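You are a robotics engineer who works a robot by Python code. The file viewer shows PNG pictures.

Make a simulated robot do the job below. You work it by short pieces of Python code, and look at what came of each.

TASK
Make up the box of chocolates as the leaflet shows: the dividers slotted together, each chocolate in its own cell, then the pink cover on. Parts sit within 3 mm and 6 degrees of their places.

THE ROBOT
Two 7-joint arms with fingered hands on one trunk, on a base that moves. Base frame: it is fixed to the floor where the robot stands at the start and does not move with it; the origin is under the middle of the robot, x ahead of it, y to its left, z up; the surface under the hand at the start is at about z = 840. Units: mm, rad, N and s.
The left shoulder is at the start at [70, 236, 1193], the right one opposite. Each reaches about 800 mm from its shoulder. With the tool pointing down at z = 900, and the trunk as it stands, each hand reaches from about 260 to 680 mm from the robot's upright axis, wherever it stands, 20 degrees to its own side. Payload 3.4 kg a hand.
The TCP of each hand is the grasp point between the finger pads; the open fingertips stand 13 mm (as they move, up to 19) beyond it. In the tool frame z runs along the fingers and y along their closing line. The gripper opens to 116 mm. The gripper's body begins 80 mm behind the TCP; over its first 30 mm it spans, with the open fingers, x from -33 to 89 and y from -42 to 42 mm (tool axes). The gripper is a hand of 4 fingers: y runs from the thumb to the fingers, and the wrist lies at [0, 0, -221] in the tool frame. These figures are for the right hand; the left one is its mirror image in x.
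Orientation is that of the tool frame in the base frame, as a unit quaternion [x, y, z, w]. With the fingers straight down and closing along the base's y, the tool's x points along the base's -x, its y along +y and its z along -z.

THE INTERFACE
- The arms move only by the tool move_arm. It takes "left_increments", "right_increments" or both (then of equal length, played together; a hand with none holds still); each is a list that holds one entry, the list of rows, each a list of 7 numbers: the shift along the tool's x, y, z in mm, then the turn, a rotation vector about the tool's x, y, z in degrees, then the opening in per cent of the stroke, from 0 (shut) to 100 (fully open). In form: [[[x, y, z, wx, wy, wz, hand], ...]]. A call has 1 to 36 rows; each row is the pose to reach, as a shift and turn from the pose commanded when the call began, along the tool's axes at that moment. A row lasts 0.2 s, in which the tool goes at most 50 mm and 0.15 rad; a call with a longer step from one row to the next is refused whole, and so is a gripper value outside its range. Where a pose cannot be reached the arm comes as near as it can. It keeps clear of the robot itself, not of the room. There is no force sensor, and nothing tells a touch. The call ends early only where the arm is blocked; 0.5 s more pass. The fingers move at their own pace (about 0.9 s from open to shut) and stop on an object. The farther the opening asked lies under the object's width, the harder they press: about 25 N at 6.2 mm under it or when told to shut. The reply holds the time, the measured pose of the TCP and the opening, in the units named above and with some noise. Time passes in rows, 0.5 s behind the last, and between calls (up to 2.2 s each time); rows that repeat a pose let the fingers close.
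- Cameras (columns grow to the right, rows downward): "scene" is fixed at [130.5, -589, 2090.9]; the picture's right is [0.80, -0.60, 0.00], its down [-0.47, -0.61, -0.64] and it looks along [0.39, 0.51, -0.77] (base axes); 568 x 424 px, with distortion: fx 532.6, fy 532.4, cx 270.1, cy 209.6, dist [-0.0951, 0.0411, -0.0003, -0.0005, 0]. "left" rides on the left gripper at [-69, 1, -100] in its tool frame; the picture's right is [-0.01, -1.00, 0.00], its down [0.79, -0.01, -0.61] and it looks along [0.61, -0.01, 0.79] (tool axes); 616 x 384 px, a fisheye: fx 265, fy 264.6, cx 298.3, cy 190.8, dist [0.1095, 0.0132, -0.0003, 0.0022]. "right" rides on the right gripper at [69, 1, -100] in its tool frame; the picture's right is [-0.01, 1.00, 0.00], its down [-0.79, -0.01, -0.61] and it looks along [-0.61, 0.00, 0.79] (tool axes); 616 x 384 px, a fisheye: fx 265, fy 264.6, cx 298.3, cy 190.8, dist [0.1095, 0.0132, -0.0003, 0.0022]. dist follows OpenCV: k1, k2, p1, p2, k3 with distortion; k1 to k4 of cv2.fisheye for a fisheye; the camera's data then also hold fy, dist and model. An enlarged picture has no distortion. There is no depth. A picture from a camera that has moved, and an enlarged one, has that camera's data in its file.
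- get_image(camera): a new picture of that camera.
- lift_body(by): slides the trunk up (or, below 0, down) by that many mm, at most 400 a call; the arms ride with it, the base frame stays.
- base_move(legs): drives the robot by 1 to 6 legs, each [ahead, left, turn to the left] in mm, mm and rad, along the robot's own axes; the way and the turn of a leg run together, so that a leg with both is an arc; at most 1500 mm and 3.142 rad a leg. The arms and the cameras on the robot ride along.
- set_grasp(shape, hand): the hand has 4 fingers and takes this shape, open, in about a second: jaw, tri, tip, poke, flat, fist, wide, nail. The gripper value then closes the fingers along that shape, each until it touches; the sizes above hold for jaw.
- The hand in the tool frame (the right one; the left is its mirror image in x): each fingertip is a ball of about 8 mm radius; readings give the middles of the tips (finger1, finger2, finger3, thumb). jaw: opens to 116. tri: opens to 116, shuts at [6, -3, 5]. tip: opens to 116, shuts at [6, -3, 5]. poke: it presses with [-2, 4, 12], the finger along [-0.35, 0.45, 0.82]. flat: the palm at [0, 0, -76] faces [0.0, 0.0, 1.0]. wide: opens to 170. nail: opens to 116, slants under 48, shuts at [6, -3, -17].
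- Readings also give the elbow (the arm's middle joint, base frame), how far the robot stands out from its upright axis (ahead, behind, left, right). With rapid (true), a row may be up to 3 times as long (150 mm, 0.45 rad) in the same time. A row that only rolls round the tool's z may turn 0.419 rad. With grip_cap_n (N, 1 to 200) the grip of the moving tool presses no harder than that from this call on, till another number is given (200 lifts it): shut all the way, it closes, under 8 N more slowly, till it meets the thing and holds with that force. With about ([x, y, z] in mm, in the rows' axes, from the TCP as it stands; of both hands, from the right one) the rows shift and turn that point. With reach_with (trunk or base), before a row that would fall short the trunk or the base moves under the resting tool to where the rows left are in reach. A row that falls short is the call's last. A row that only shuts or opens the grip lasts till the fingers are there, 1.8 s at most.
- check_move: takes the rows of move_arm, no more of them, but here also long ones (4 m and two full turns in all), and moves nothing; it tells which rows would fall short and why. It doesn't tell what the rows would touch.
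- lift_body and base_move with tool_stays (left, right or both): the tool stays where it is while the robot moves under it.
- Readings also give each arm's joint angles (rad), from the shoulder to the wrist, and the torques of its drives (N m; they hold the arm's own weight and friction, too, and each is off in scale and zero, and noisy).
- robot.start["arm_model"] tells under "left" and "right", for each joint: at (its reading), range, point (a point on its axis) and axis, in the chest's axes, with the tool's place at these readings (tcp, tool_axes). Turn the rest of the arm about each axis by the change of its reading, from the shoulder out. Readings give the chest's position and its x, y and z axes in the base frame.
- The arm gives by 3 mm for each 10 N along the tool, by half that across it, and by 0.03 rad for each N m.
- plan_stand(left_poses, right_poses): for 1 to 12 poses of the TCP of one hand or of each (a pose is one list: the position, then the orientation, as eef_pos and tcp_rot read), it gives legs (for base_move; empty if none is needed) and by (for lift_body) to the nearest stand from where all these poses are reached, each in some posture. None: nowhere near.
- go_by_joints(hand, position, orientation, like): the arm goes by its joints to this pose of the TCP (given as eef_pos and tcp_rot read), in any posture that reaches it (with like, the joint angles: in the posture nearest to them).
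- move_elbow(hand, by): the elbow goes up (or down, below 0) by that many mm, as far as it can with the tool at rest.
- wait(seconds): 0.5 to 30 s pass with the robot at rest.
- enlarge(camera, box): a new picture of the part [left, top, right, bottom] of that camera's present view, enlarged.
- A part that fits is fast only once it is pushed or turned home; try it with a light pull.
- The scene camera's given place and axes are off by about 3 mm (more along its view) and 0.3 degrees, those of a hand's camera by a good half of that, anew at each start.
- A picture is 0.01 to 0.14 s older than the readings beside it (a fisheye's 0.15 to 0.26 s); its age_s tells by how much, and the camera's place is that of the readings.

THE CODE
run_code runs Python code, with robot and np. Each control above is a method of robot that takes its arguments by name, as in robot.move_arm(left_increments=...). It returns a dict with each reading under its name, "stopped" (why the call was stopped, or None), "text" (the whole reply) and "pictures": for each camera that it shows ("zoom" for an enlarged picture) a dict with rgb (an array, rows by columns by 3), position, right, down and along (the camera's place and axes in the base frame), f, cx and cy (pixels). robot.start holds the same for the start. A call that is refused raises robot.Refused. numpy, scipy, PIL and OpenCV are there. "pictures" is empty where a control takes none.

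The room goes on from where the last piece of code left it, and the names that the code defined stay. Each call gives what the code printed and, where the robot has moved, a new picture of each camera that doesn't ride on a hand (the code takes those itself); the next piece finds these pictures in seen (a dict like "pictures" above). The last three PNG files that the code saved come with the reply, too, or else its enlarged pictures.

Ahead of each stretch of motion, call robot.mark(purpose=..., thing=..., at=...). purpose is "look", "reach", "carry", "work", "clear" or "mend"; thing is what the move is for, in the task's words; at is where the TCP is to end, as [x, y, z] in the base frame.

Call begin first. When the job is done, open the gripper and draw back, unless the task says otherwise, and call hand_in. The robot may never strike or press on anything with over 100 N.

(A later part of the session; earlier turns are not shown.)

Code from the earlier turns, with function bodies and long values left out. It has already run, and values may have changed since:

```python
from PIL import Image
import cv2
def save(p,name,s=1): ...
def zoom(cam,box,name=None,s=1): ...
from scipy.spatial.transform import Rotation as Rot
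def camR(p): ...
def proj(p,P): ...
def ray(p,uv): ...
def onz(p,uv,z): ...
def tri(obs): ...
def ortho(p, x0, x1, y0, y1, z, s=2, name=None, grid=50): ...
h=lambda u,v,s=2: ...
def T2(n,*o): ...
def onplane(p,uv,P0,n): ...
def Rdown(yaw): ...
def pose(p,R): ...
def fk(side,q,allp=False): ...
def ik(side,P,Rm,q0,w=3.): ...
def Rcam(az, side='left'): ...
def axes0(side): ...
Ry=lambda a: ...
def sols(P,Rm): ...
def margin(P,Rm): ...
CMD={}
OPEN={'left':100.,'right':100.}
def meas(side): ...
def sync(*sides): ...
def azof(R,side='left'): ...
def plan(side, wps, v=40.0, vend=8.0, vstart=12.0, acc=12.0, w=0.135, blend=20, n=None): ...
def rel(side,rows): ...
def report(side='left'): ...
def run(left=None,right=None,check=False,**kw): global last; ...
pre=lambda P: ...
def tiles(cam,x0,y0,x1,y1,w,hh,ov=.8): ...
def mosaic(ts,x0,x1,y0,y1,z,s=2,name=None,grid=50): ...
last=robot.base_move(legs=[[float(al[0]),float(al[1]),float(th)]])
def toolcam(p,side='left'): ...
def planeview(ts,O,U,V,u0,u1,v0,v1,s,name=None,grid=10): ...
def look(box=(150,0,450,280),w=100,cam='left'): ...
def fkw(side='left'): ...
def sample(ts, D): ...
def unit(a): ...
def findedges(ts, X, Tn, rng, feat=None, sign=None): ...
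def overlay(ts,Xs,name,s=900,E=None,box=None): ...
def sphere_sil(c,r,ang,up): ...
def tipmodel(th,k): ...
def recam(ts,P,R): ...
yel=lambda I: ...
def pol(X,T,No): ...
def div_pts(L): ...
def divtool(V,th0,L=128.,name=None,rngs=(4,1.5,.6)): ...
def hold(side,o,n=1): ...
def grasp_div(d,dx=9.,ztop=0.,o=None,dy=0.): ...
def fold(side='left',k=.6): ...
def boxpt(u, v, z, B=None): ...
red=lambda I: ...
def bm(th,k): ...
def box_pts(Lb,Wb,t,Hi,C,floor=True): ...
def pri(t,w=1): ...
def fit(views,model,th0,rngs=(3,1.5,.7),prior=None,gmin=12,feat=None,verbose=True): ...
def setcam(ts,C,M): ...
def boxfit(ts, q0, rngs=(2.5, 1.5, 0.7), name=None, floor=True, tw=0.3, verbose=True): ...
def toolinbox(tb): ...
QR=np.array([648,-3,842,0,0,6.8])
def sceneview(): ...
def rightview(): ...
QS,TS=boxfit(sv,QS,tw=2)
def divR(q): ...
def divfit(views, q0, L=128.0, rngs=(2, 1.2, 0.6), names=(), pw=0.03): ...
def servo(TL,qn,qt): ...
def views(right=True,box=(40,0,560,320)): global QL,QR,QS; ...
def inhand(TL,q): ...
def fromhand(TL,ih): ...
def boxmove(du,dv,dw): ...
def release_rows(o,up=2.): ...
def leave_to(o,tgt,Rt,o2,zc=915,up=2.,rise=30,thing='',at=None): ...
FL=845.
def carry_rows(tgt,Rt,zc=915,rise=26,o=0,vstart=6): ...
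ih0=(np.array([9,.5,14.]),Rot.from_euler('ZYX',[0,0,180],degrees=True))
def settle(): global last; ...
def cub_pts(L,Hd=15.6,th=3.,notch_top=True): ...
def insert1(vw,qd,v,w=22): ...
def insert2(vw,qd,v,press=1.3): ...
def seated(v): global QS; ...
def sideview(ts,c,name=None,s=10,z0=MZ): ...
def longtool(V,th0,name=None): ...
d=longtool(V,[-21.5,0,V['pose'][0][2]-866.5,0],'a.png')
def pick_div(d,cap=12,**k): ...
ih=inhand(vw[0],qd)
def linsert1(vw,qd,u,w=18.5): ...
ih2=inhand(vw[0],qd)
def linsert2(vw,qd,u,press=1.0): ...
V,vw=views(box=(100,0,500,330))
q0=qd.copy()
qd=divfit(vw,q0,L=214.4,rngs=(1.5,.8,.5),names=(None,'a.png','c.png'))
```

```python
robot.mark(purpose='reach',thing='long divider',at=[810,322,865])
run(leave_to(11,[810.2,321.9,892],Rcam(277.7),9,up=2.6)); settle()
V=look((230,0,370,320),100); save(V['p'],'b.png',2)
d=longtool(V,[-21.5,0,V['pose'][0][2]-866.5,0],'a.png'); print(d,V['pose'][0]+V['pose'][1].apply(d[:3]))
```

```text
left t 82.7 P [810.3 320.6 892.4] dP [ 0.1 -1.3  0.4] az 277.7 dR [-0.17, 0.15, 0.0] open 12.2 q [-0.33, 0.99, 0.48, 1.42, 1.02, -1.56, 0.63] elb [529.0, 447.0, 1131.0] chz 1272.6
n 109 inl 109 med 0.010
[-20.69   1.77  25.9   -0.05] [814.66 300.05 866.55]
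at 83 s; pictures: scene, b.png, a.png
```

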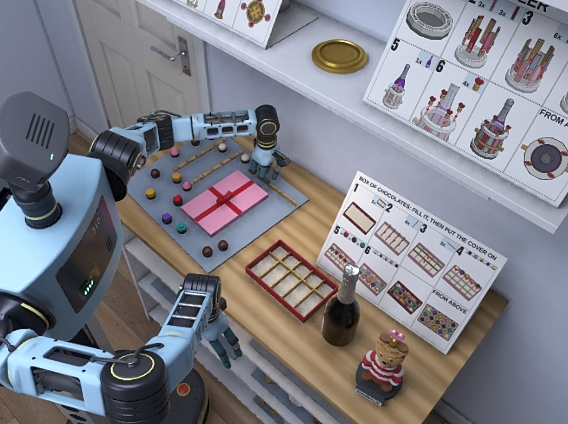

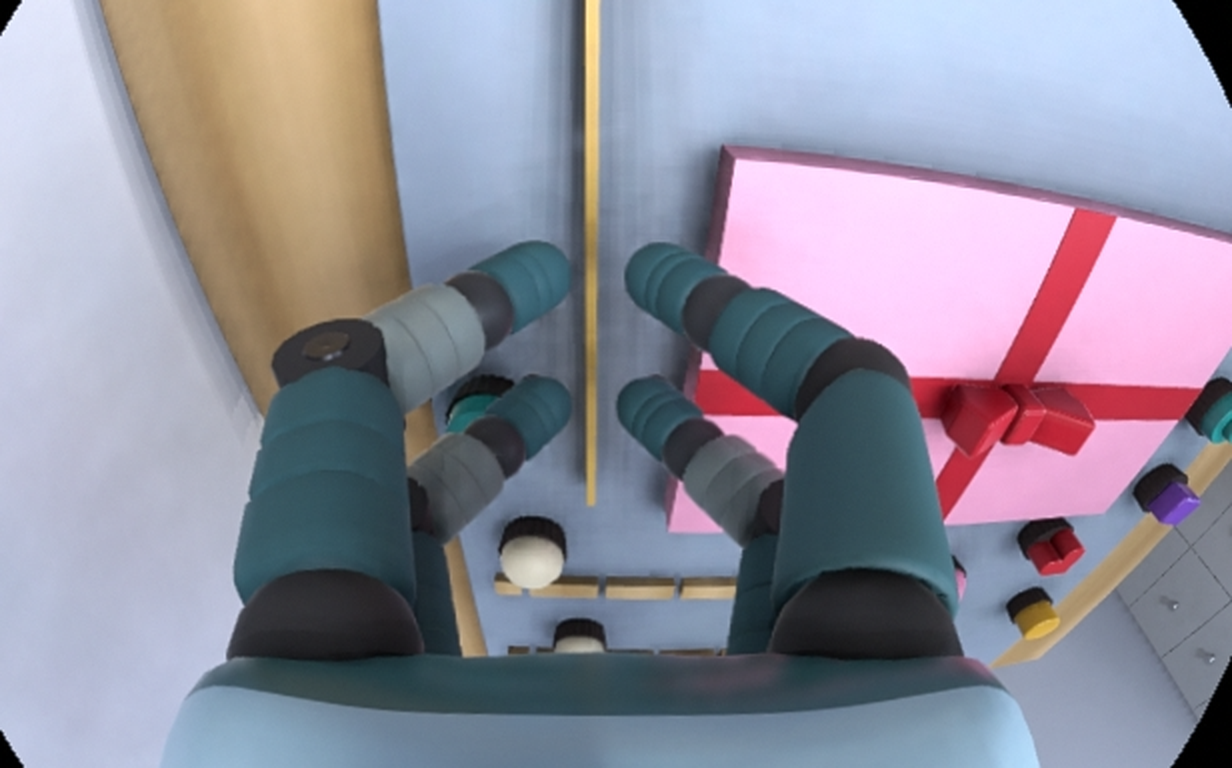

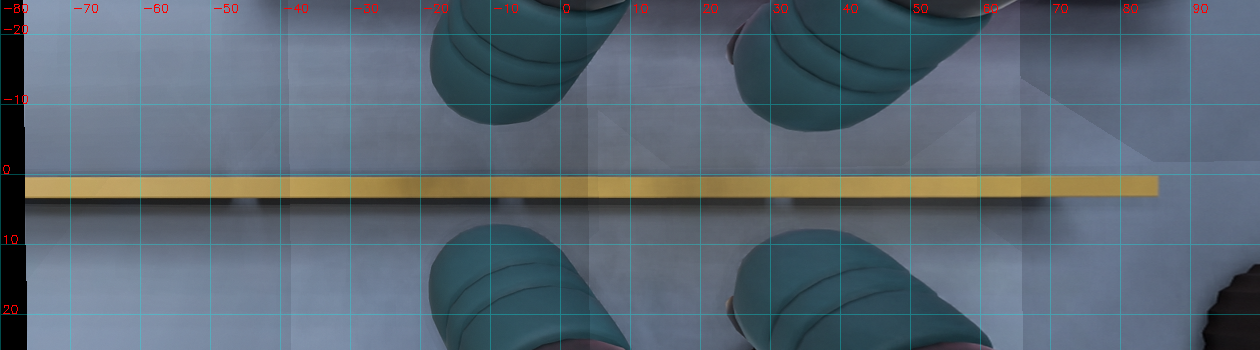

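```python
VC4=dict(pose=V['pose'],ts=tiles('left',330,50,616,290,90,90))
pick_div(d,dx=-21.55,ztop=-.9,dy=.2); print(last['left_fingertips'])
robot.mark(purpose='carry',thing='long divider',at=boxpt(-21.55,21.55,860).tolist())
run(carry_rows(boxpt(-20.3,21.55,FL+49),Rcam(276.9),zc=915)); settle()
ih=(np.array([-21.55,.4,13.]),ih0[1])
V,vw=views(box=(100,0,500,330)); qd=divfit(vw,fromhand(vw[0],ih),L=214.4,rngs=(3,1.5,.8,.5),names=(None,'a.png','c.png')); ih=inhand(vw[0],qd); print(qd,ih[0])
```

```text
left t 85.4 P [812.2 323.4 865.1] dP [ 0.58  0.44 -0.1 ] az 277.7 dR [-0.17, 0.15, -0.05] open 0.0 q [-0.29, 0.97, 0.41, 1.35, 1.0, -1.5, 0.61] elb [531.0, 441.0, 1123.0] chz 1272.6
[[-18.5, 7.8, 4.3], [18.9, 7.0, 4.4], [19.1, -6.8, 4.6], [-17.5, -6.1, 4.5]]
left t 88.8 P [624.5  15.3 893.2] dP [-1.03 -0.32 -0.8 ] az 276.8 dR [-0.09, 0.08, -0.09] open 0.0 q [0.3, 0.61, -0.37, 1.8, 0.69, -1.82, 1.45] elb [535.0, 306.0, 1062.0] chz 1273.2
n 180 inl 176 med 0.038
box by left [648.23  -2.81 846.1    0.01   0.16   7.13]
tool in box [-22.18  21.43  47.43] az 269.68 z axis [  0.15  -0.19 -57.3 ]
n 426 inl 404 med 0.056
[-21.88  -0.58  33.25  89.35   0.21   1.51] [-21.96   0.39  14.25]
at 89 s; pictures: scene, a.png, c.png
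```

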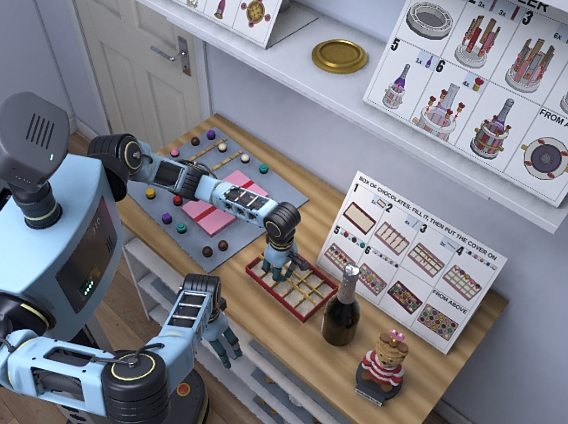

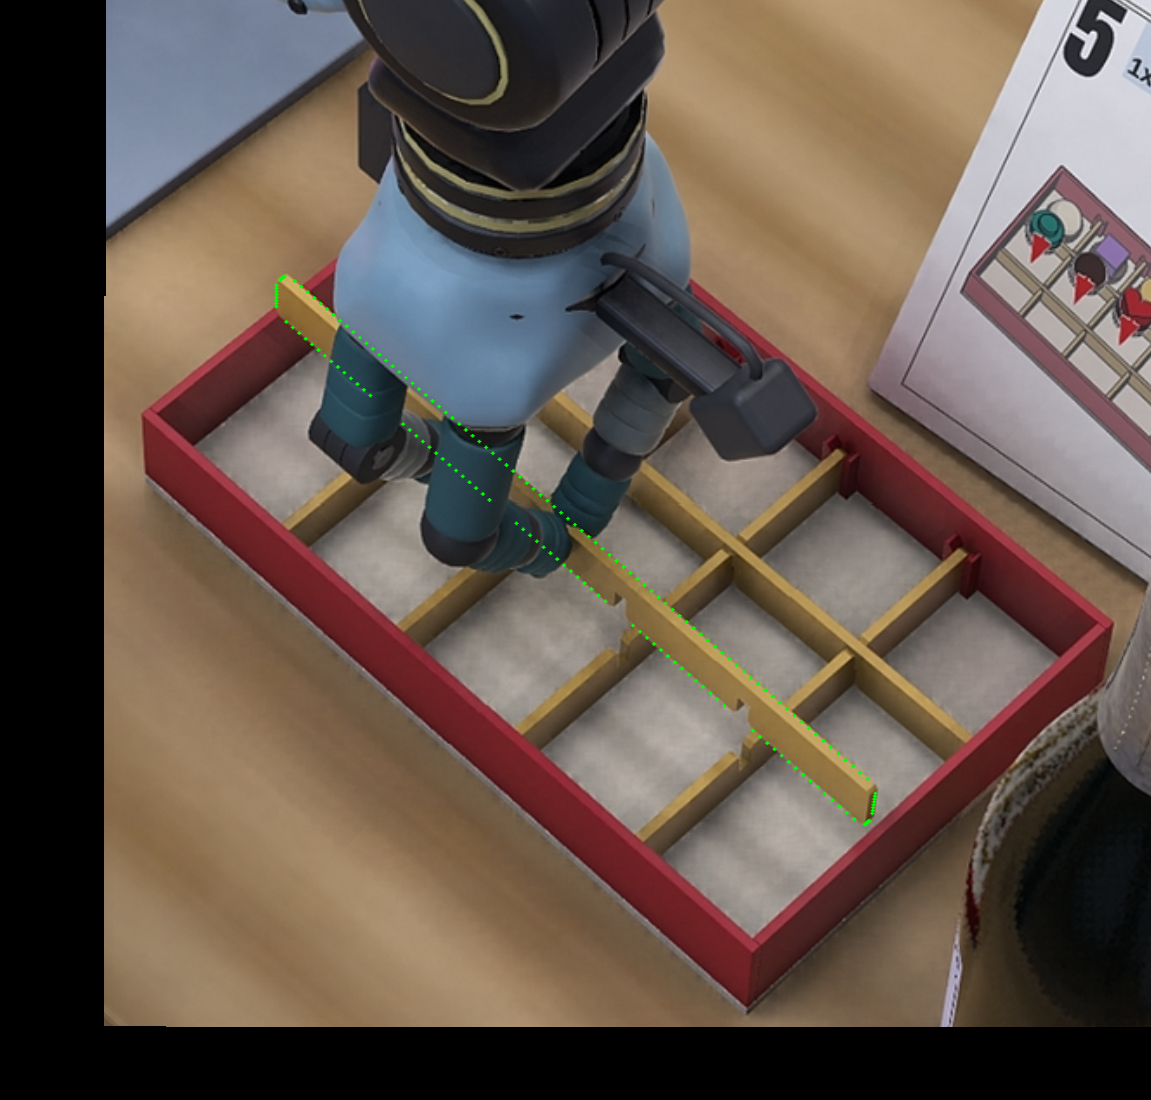

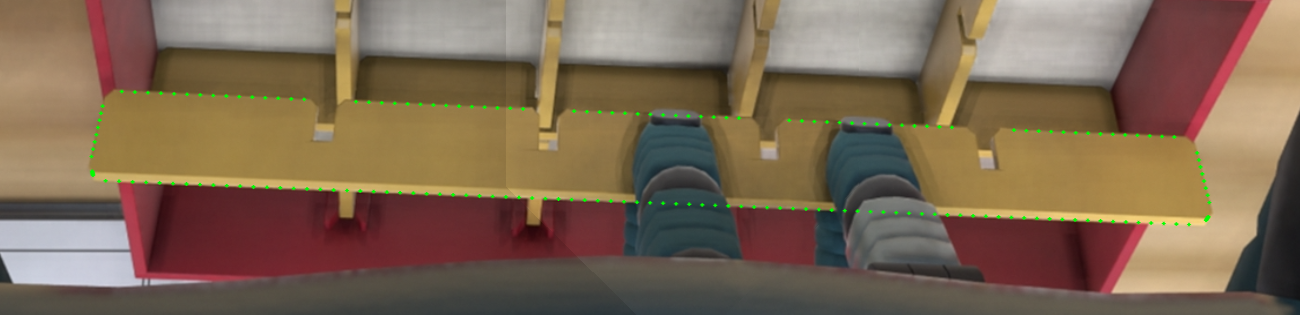

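```python
linsert1(vw,qd,-22.0); settle()
V,vw=views(box=(100,0,500,330)); qd=divfit(vw,fromhand(vw[0],ih),L=214.4,rngs=(1.5,.8,.5),names=(None,None,'c.png')); ih2=inhand(vw[0],qd); print(qd,ih2[0])
planeview(vw[0],[0,0,15],[0,1,0],[1,0,0],-60,115,-40,35,7,'a.png',5);
if abs(qd[0]+22)<1 and abs(qd[1])<.9 and qd[2]<20.5 and abs(qd[4])<.6:
    linsert2(vw,qd,-22.0); settle(); print(last['left_fingertips'])
    QS,TS=boxfit(sceneview(),QS,rngs=(1.5,.7),tw=2); QR,TR=boxfit(rightview(),QR,rngs=(3,1.5,.7))
    q0=qd.copy(); q0[2]=0; print(divfit([TS,TR],q0,L=214.4,rngs=(1.5,.8,.5),names=('b.png','c.png')))
```

```text
left t 90.6 P [624.5  15.4 878.8] dP [-0.29 -0.7  -0.53] az 277.4 dR [0.12, 0.16, -0.16] open 0.0 q [0.28, 0.61, -0.39, 1.78, 0.66, -1.79, 1.46] elb [529.0, 305.0, 1059.0] chz 1273.2
n 182 inl 175 med 0.041
box by left [649.11  -4.03 845.66   0.17   0.1    7.12]
tool in box [-22.06  22.44  33.14] az 270.26 z axis [  0.99   0.17 -57.29]
n 404 inl 387 med 0.049
[-21.25   0.54  18.58  90.05  -0.64   0.23] [-21.95   0.46  14.5 ]
at 91 s; pictures: scene, c.png, a.png
```

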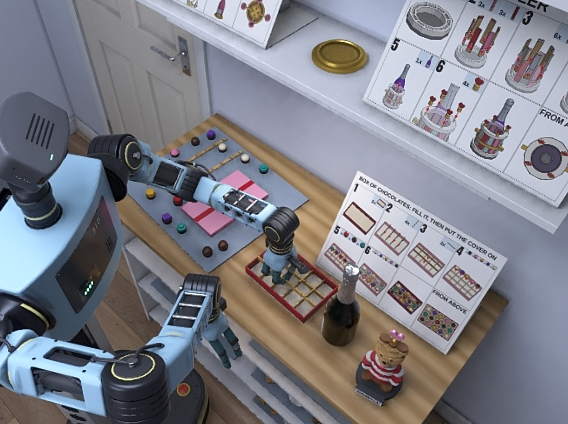

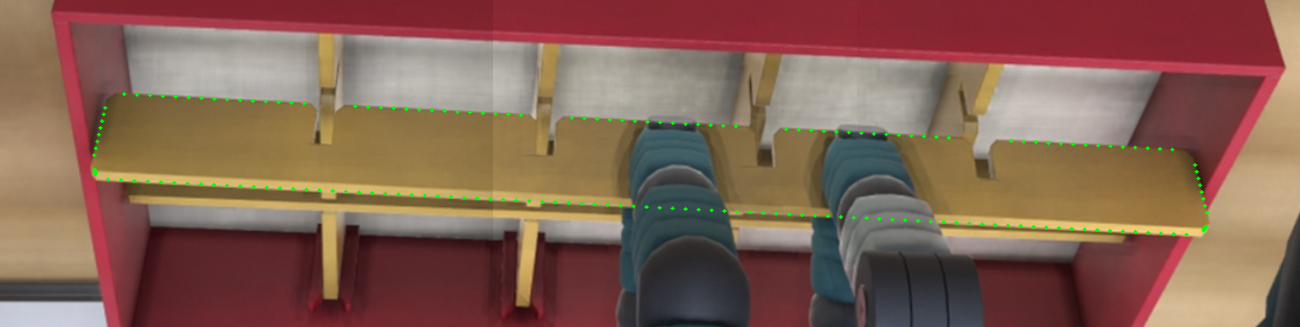

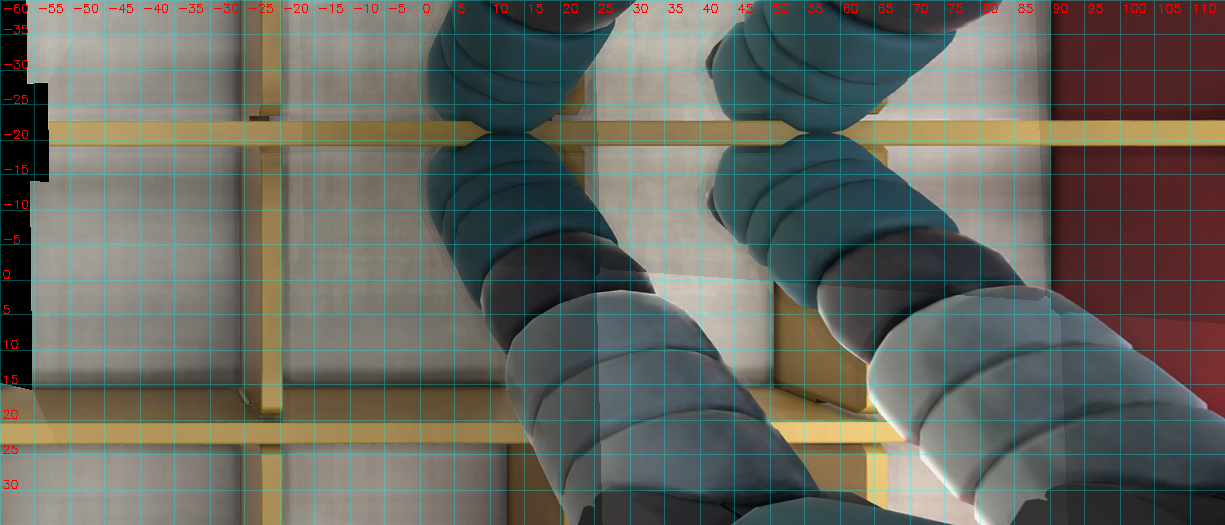

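```python
linsert2(vw,qd,-21.5); settle(); print(last['left_fingertips'])
QS,TS=boxfit(sceneview(),QS,rngs=(1.5,.7),tw=2); QR,TR=boxfit(rightview(),QR,rngs=(3,1.5,.7)); print(QS,QR)
q0=qd.copy(); q0[2]=0; q0[4]=0; print(divfit([TS,TR],q0,L=214.4,rngs=(1.5,.8,.5),names=('b.png','c.png')))
```

```text
left t 92.4 P [624.5  13.7 859.5] dP [-0.12 -2.01 -0.  ] az 277.2 dR [0.04, 0.11, -0.28] open 0.0 q [0.26, 0.6, -0.4, 1.75, 0.64, -1.73, 1.44] elb [527.0, 306.0, 1056.0] chz 1273.2
[[-20.1, 6.7, 4.3], [19.7, 6.9, 4.2], [18.7, -5.5, 4.5], [-17.5, -6.1, 4.5]]
n 301 inl 298 med 0.047
n 274 inl 270 med 0.039
[645.88  -3.99 841.85  -0.07   0.11   7.12] [650.46  -2.02 843.75  -0.08   0.13   7.12]
n 209 inl 206 med 0.037
[-22.16  -0.2   -0.09  89.95  -0.     0.34]
at 93 s; pictures: scene, b.png, c.png
```

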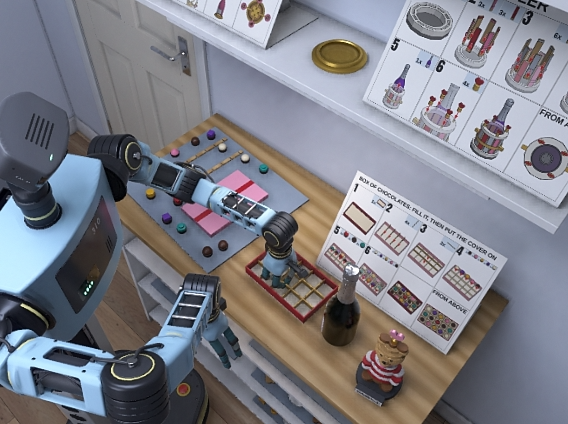

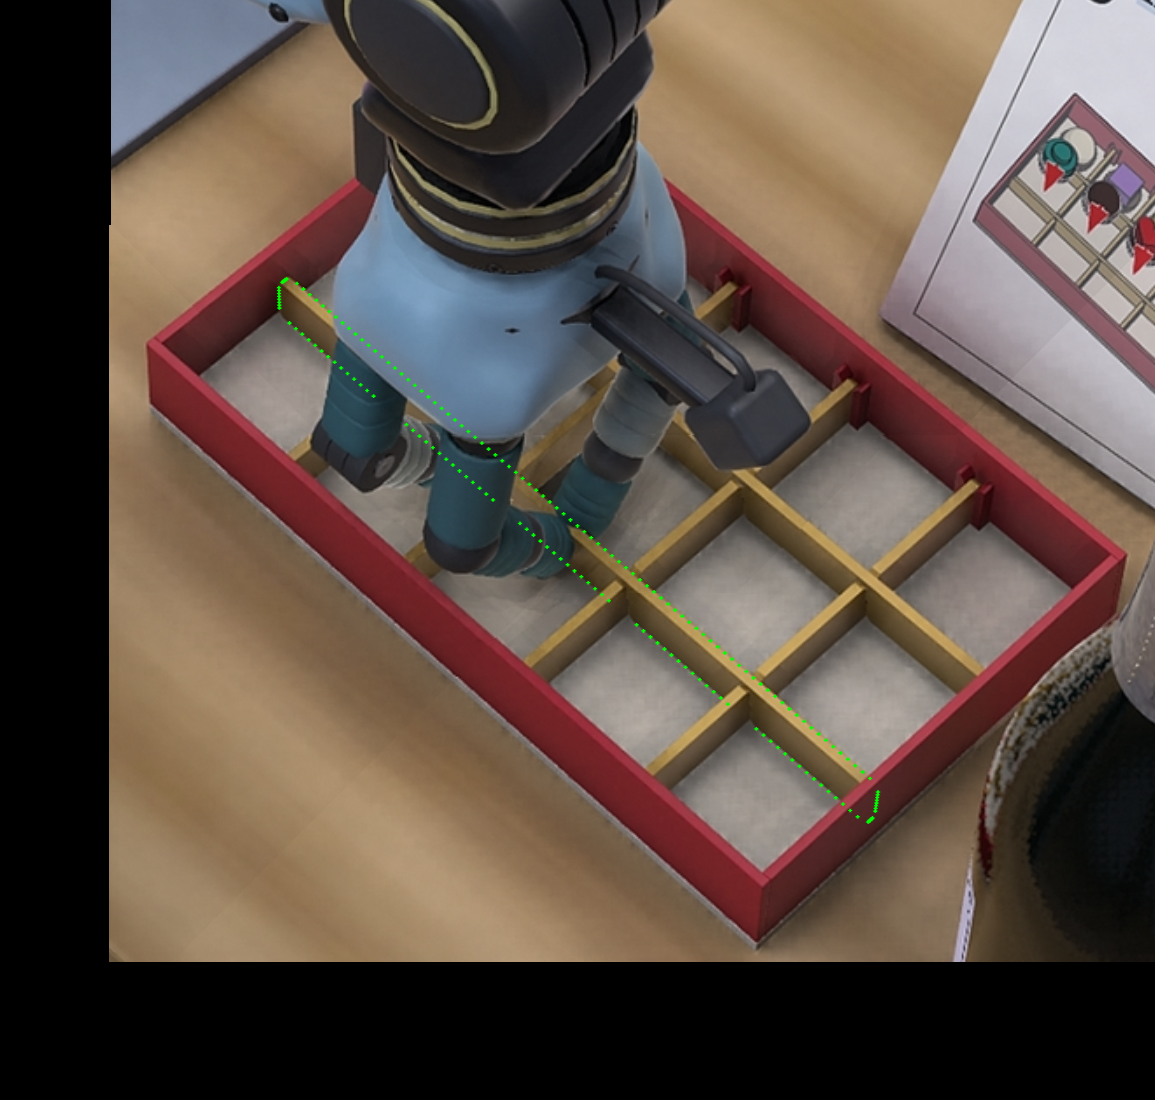

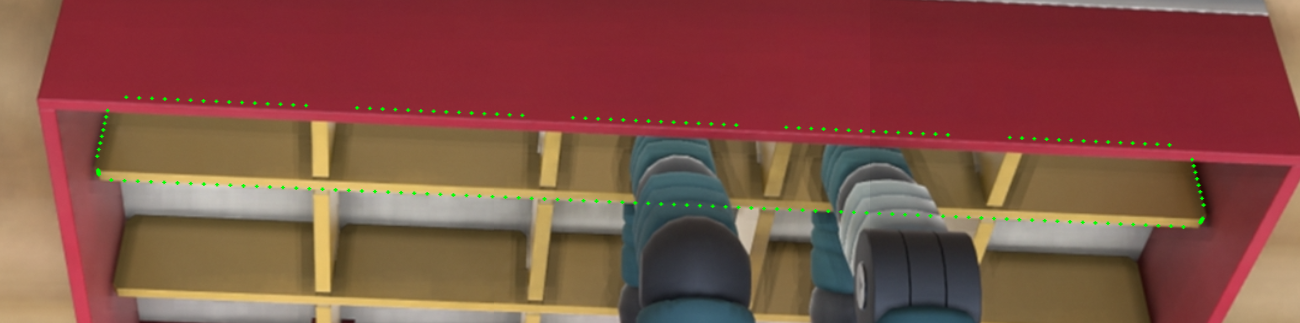

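```python
robot.mark(purpose='reach',thing='yellow chocolate',at=[595,508,876])
run(leave_to(11,[590,504,925],Rcam(222),60,zc=925,up=2.2))
last=robot.set_grasp(shape='tip',hand='left'); OPEN['left']=100; print(last['text'])
V=look(None); save(V['p'],'a.png',2)
zoom('scene',[135,125,225,215],'b.png',2)
zoom('scene',[245,232,345,327],'c.png',2);
```

```text
left t 97.1 P [591.7 504.6 924.9] dP [ 1.7  0.6 -0.1] az 221.8 dR [-0.17, -0.19, -0.16] open 68.9 q [-0.97, 0.18, 1.28, 2.08, 0.98, -1.72, -0.8] elb [283.0, 496.0, 1116.0] chz 1274.3
time: 98.0
left_eef_pos: [591.8, 504.3, 924.8]
left_tcp_rot: [0.934, 0.357, 0.002, 0.001]
left_opening: 115.5
left_shape: tip
left_fingertips: [[-19.7, 65.6, 5.3], [19.1, 65.3, 5.3], [19.4, -65.4, 4.9], [-18.2, -65.4, 5.1]]
left_joint angles: [-0.974, 0.18, 1.283, 2.08, 0.981, -1.716, -0.792]
left_joint torques: [-5.52, 3.83, 4.06, 2.47, 0.11, -0.08, 0.1]
left_elbow: [283.2, 496.0, 1116.2]
right_eef_pos: [356.1, -69.3, 960.2]
right_tcp_rot: [-0.106, 0.994, -0.001, 0.004]
right_opening: 115.9
right_shape: jaw
right_fingertips: [[19.1, 65.6, 5.1], [-18.5, 65.8, 5.3], [-18.9, -66.0, 4.2], [18.8, -66.2, 4.6]]
right_joint angles: [1.827, 0.173, -2.079, 1.941, -1.489, 1.049, 2.15]
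right_joint torques: [10.72, 1.13, 5.2, -0.51, -0.14, -0.01, -0.02]
right_elbow: [144.6, -239.5, 1328.3]
trunk travel left (down, up): [-780.0, 160.0]
robot x, y, heading: [132.9, 189.0, -0.886]
stands out: [420.0, 263.0, 605.0, 324.0]
chest position: [135.0, 186.3, 1274.3]
chest axes: [[0.6308, -0.7759, -0.0009], [0.7759, 0.6308, -0.0013], [0.0016, 0.0002, 1.0]]
at 98 s; pictures: scene, a.png, b.png, c.png
```

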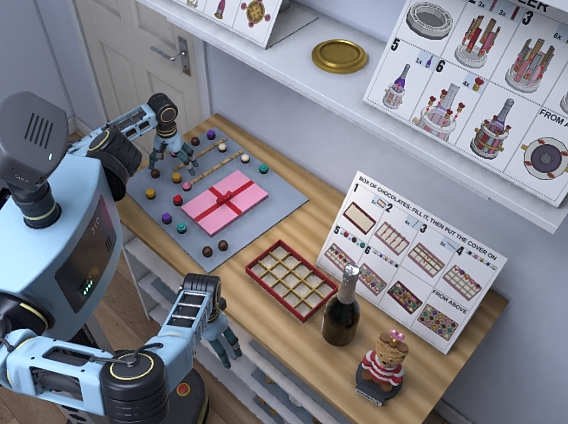

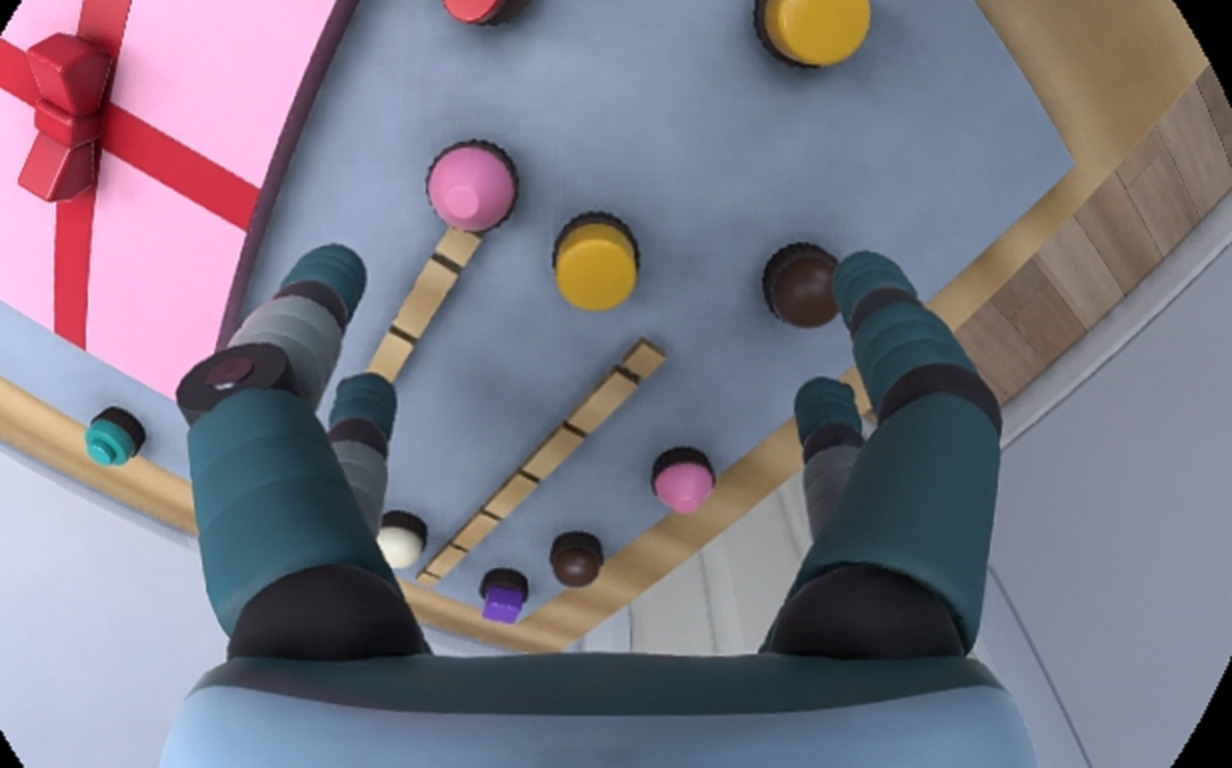

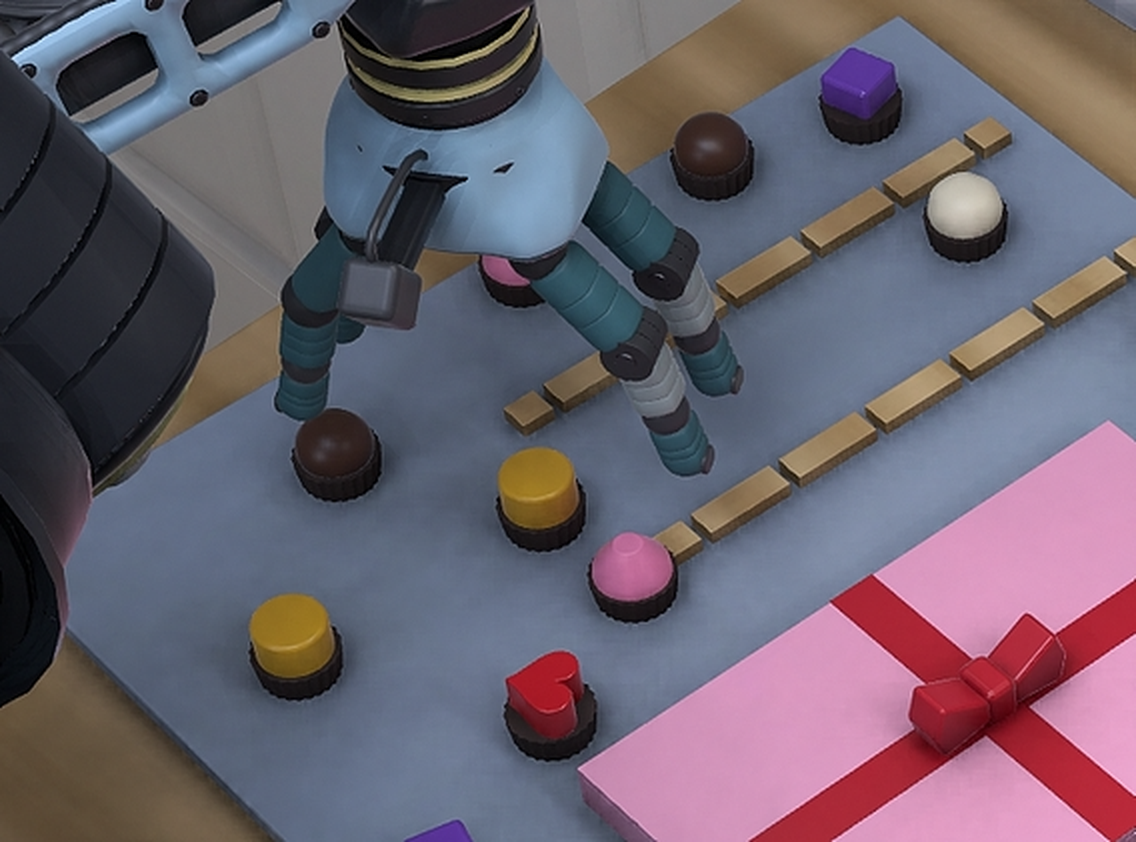

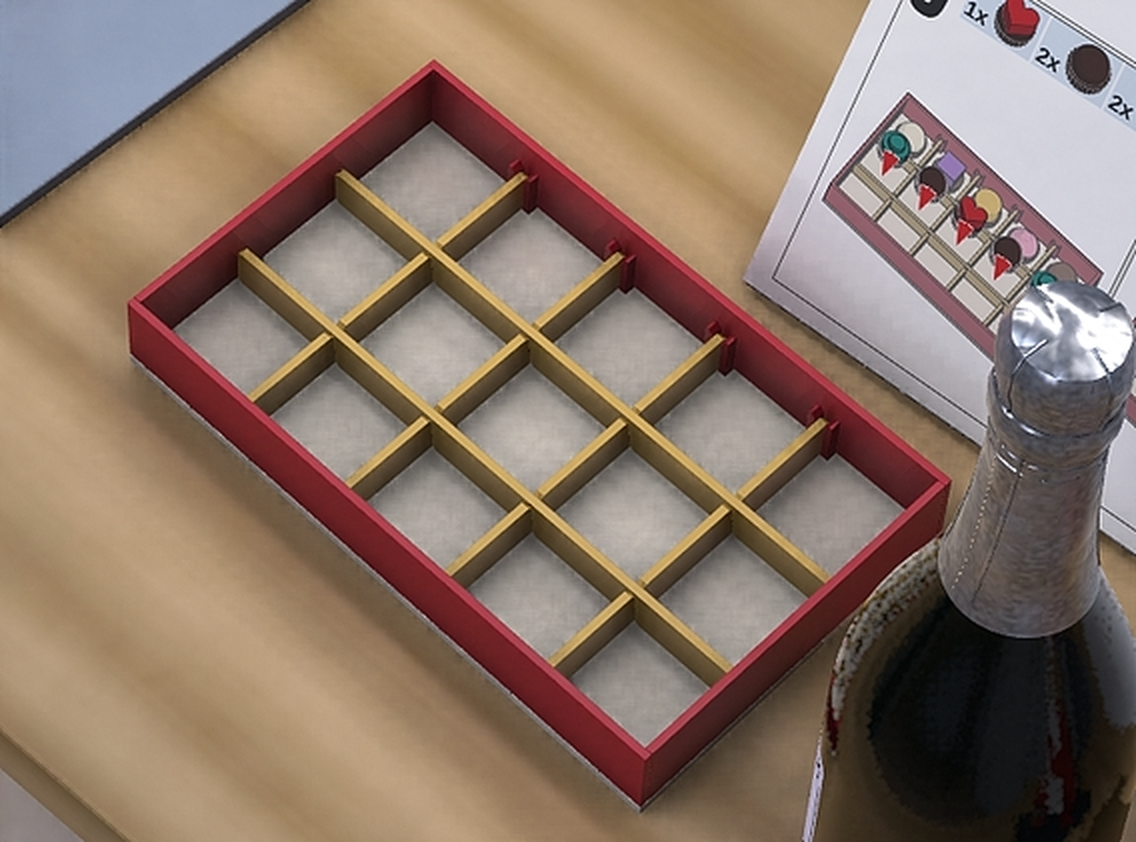

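```python
VC5=look((200,0,460,320),80)
P,R=CMD['left']
run(plan('left',[(P+R.apply([16,0,20]),None,33)],v=8,vstart=5,vend=4,n=4)); settle(); print(last['left_fingertips'])
V=look(None); save(V['p'],'a.png',2)
zoom('scene',[135,125,225,215],'b.png',2);
```

```text
left t 99.4 P [601.9 514.9 905.6] dP [0.01 0.19 0.6 ] az 221.8 dR [-0.07, -0.15, -0.16] open 42.3 q [-0.95, 0.22, 1.25, 1.98, 0.95, -1.66, -0.83] elb [299.0, 497.0, 1113.0] chz 1274.3
[[-19.0, 27.4, 4.4], [18.8, 27.4, 5.8], [18.5, -27.8, 4.3], [-17.7, -26.7, 4.1]]
at 100 s; pictures: scene, a.png, b.png
```

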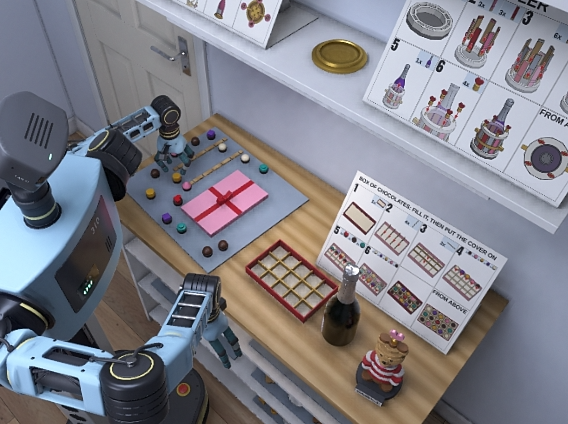

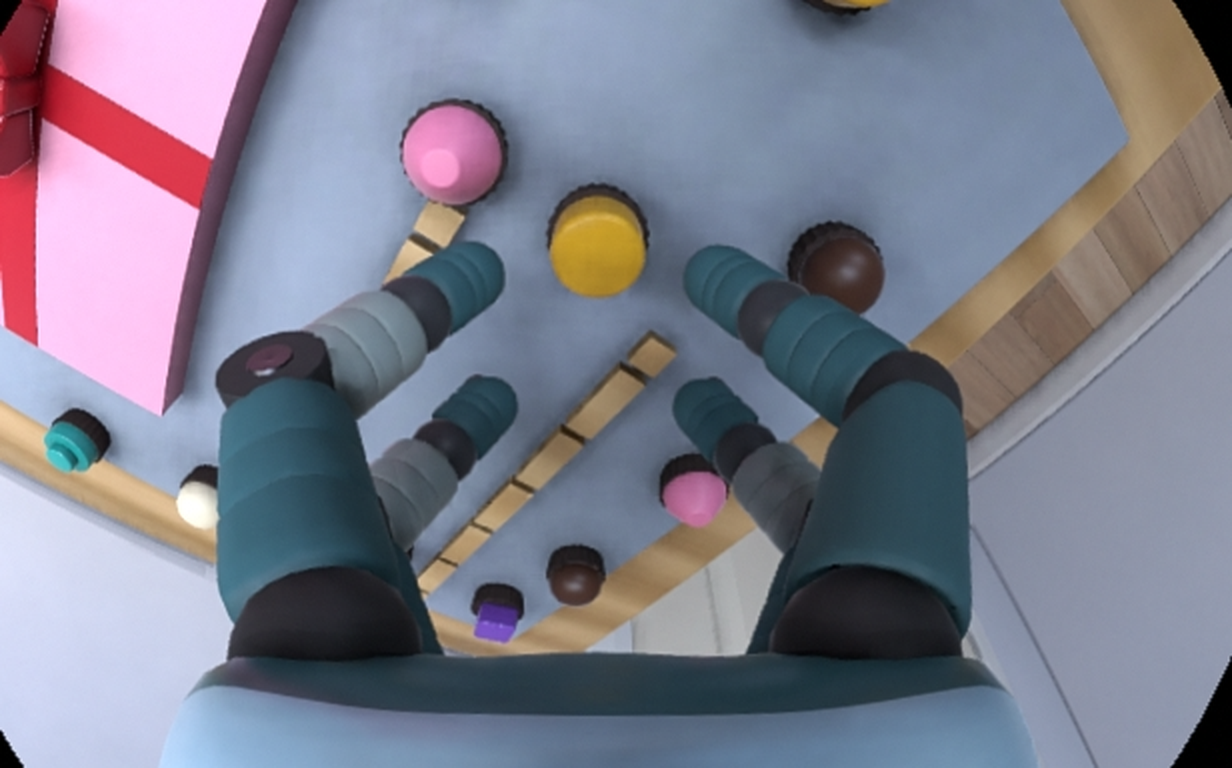

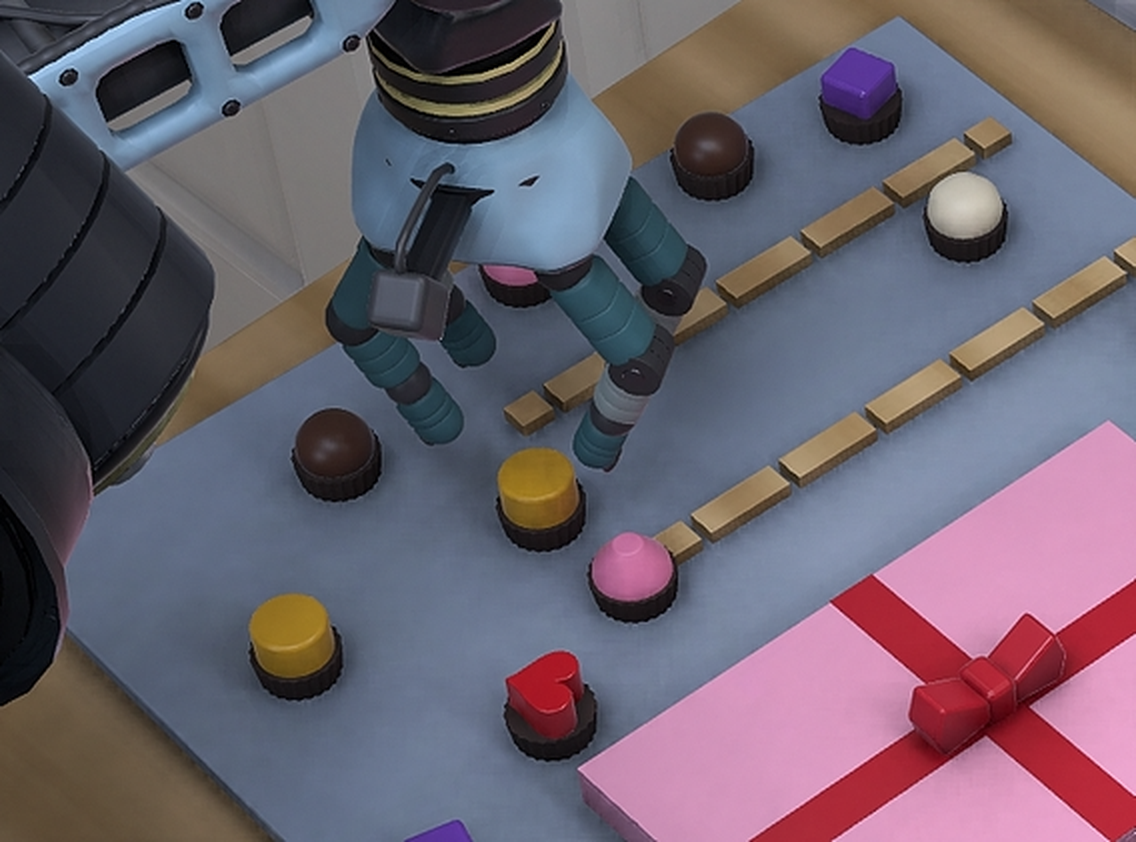

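```python
from scipy.spatial import ConvexHull
CUP=[(13.9,0),(15.1,10)]
PROF={'yellow':[(13,10),(13,22.6),(12.6,23.6),(11.7,24.1)],
 'dome':[(13.3*np.cos(a),12.2+13.3*np.sin(a)) for a in np.radians(np.arange(0,90,8))],
 'pink':[(13.4,10),(13.4,12.5),(12.5,15),(5,24.5)],
 'teal':[(13.4,10),(13.4,18),(12.7,19),(7.5,23.5),(6.8,24.5)]}
def heart_outline():
    a=np.radians(np.arange(0,360,15)); c=np.c_[np.cos(a),np.sin(a)]*6.5
    return np.r_[c+[-4,5.6],c+[-4,-5.6],[[13,0]]]
def cloud(kind,n=72):
    a=np.linspace(0,2*np.pi,n,endpoint=False); pr=CUP+PROF.get(kind,[])
    X=[np.c_[r*np.cos(a),r*np.sin(a),np.full(n,hh)] for r,hh in pr]
    if kind=='cube':
        b=np.radians(np.arange(0,360,30)); c=np.array([[sx*8.8,sy*8.8] for sx in(-1,1) for sy in(-1,1)])
        for r,hh in ((1.5,10),(1.5,22.3),(.7,23.5)): 
            o=(c[:,None]+r*np.c_[np.cos(b),np.sin(b)]).reshape(-1,2); X.append(np.c_[o,np.full(len(o),hh)])
    if kind=='heart':
        o=heart_outline()
        for hh in (10,24): X.append(np.c_[o,np.full(len(o),hh)])
    return np.concatenate(X)
def silhouette(X,C,step=1.2,maxgap=6):
    d=unit(X.mean(0)-C); e1=unit(np.cross(d,[0.3,.9,.1])); e2=np.cross(d,e1); Y=X-C; uv=np.c_[Y@e1,Y@e2]/(Y@d)[:,None]
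    hv=ConvexHull(uv).vertices; P=[];T=[]
    for i,j in zip(hv,np.roll(hv,-1)):
        L=np.linalg.norm(X[j]-X[i])
        if L<maxgap: P.append((X[i]+X[j])/2); T.append((X[j]-X[i])/L)
    return np.array(P),np.array(T)
def chocfit(ts,kind,c0,z,yaw=0,rngs=(3,1.5,.8),name=None,freez=False,verbose=False):
    # chocolate standing upright on the plane z (cameras in that frame)
    th=np.array([c0[0],c0[1],z,yaw],float); C=ts[0]['position']; M=camR(ts[0]); X0=cloud(kind)
    for it in range(2):
        Rz=Rot.from_euler('z',th[3],degrees=True); P,T=silhouette(X0,Rz.inv().apply(C-th[:3]))
        def m(t,k):
            R=Rot.from_euler('z',t[3],degrees=True); return (R.apply(P)+t[:3]-C)@M.T,R.apply(T)@M.T
        th,E=fit([ts],m,th,rngs if it==0 else rngs[1:],prior=lambda t:np.array([(t[2]-z)*(.05 if freez else 5),(t[3]-yaw)*.01]),gmin=15,verbose=verbose)
    if name: overlay(ts,[m(th,0)[0]],name)
    r=np.einsum('ij,ij->i',unit(m(th,0)[0]),E[0][1]); return th,int(((abs(r)<.45)&E[0][2]).sum()),len(r)
tv=recam(VC5['ts'],*VC5['pose'])
print(chocfit(tv,'yellow',(595,508),851.5,name='a.png',freez=True))
print(chocfit(tv,'pink',(602,459),851.5,name='b.png',freez=True))
# leaflet homography
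zl=zoom('scene',[415,295,465,345])
src=np.float32([[344,140],[882,494],[705,771],[180,412]]); dst=np.float32([[-110.75,-67.6],[110.75,-67.6],[110.75,67.6],[-110.75,67.6]])*5+[600,380]
Hh=cv2.getPerspectiveTransform(src,dst); im=cv2.warpPerspective(cv2.resize(zl['rgb'],None,fx=2,fy=2,interpolation=cv2.INTER_CUBIC),Hh,(1200,760))
for i in range(-2,3):
    for j in (-1,0,1): cv2.circle(im,(int(600+i*43.1*5),int(380+j*43.1*5)),76,(0,255,0),1); cv2.drawMarker(im,(int(600+i*43.1*5),int(380+j*43.1*5)),(0,255,0),0,12)
Image.fromarray(im).save('c.png')
```

```text
(array([595.58, 506.74, 849.54,  -6.07]), 74, 74)
(array([620.  , 461.44, 858.1 ,   0.26]), 13, 74)
Traceback (most recent call last):
  File "code63", line 45, in <module>
    Hh=cv2.getPerspectiveTransform(src,dst); im=cv2.warpPerspective(cv2.resize(zl['rgb'],None,fx=2,fy=2,interpolation=cv2.INTER_CUBIC),Hh,(1200,760))
cv2.error: OpenCV(4.12.0) /io/opencv/modules/imgproc/src/imgwarp.cpp:3565: error: (-215:Assertion failed) src.checkVector(2, CV_32F) == 4 && dst.checkVector(2, CV_32F) == 4 in function 'getPerspectiveTransform'
at 100 s; pictures: a.png, b.png
```

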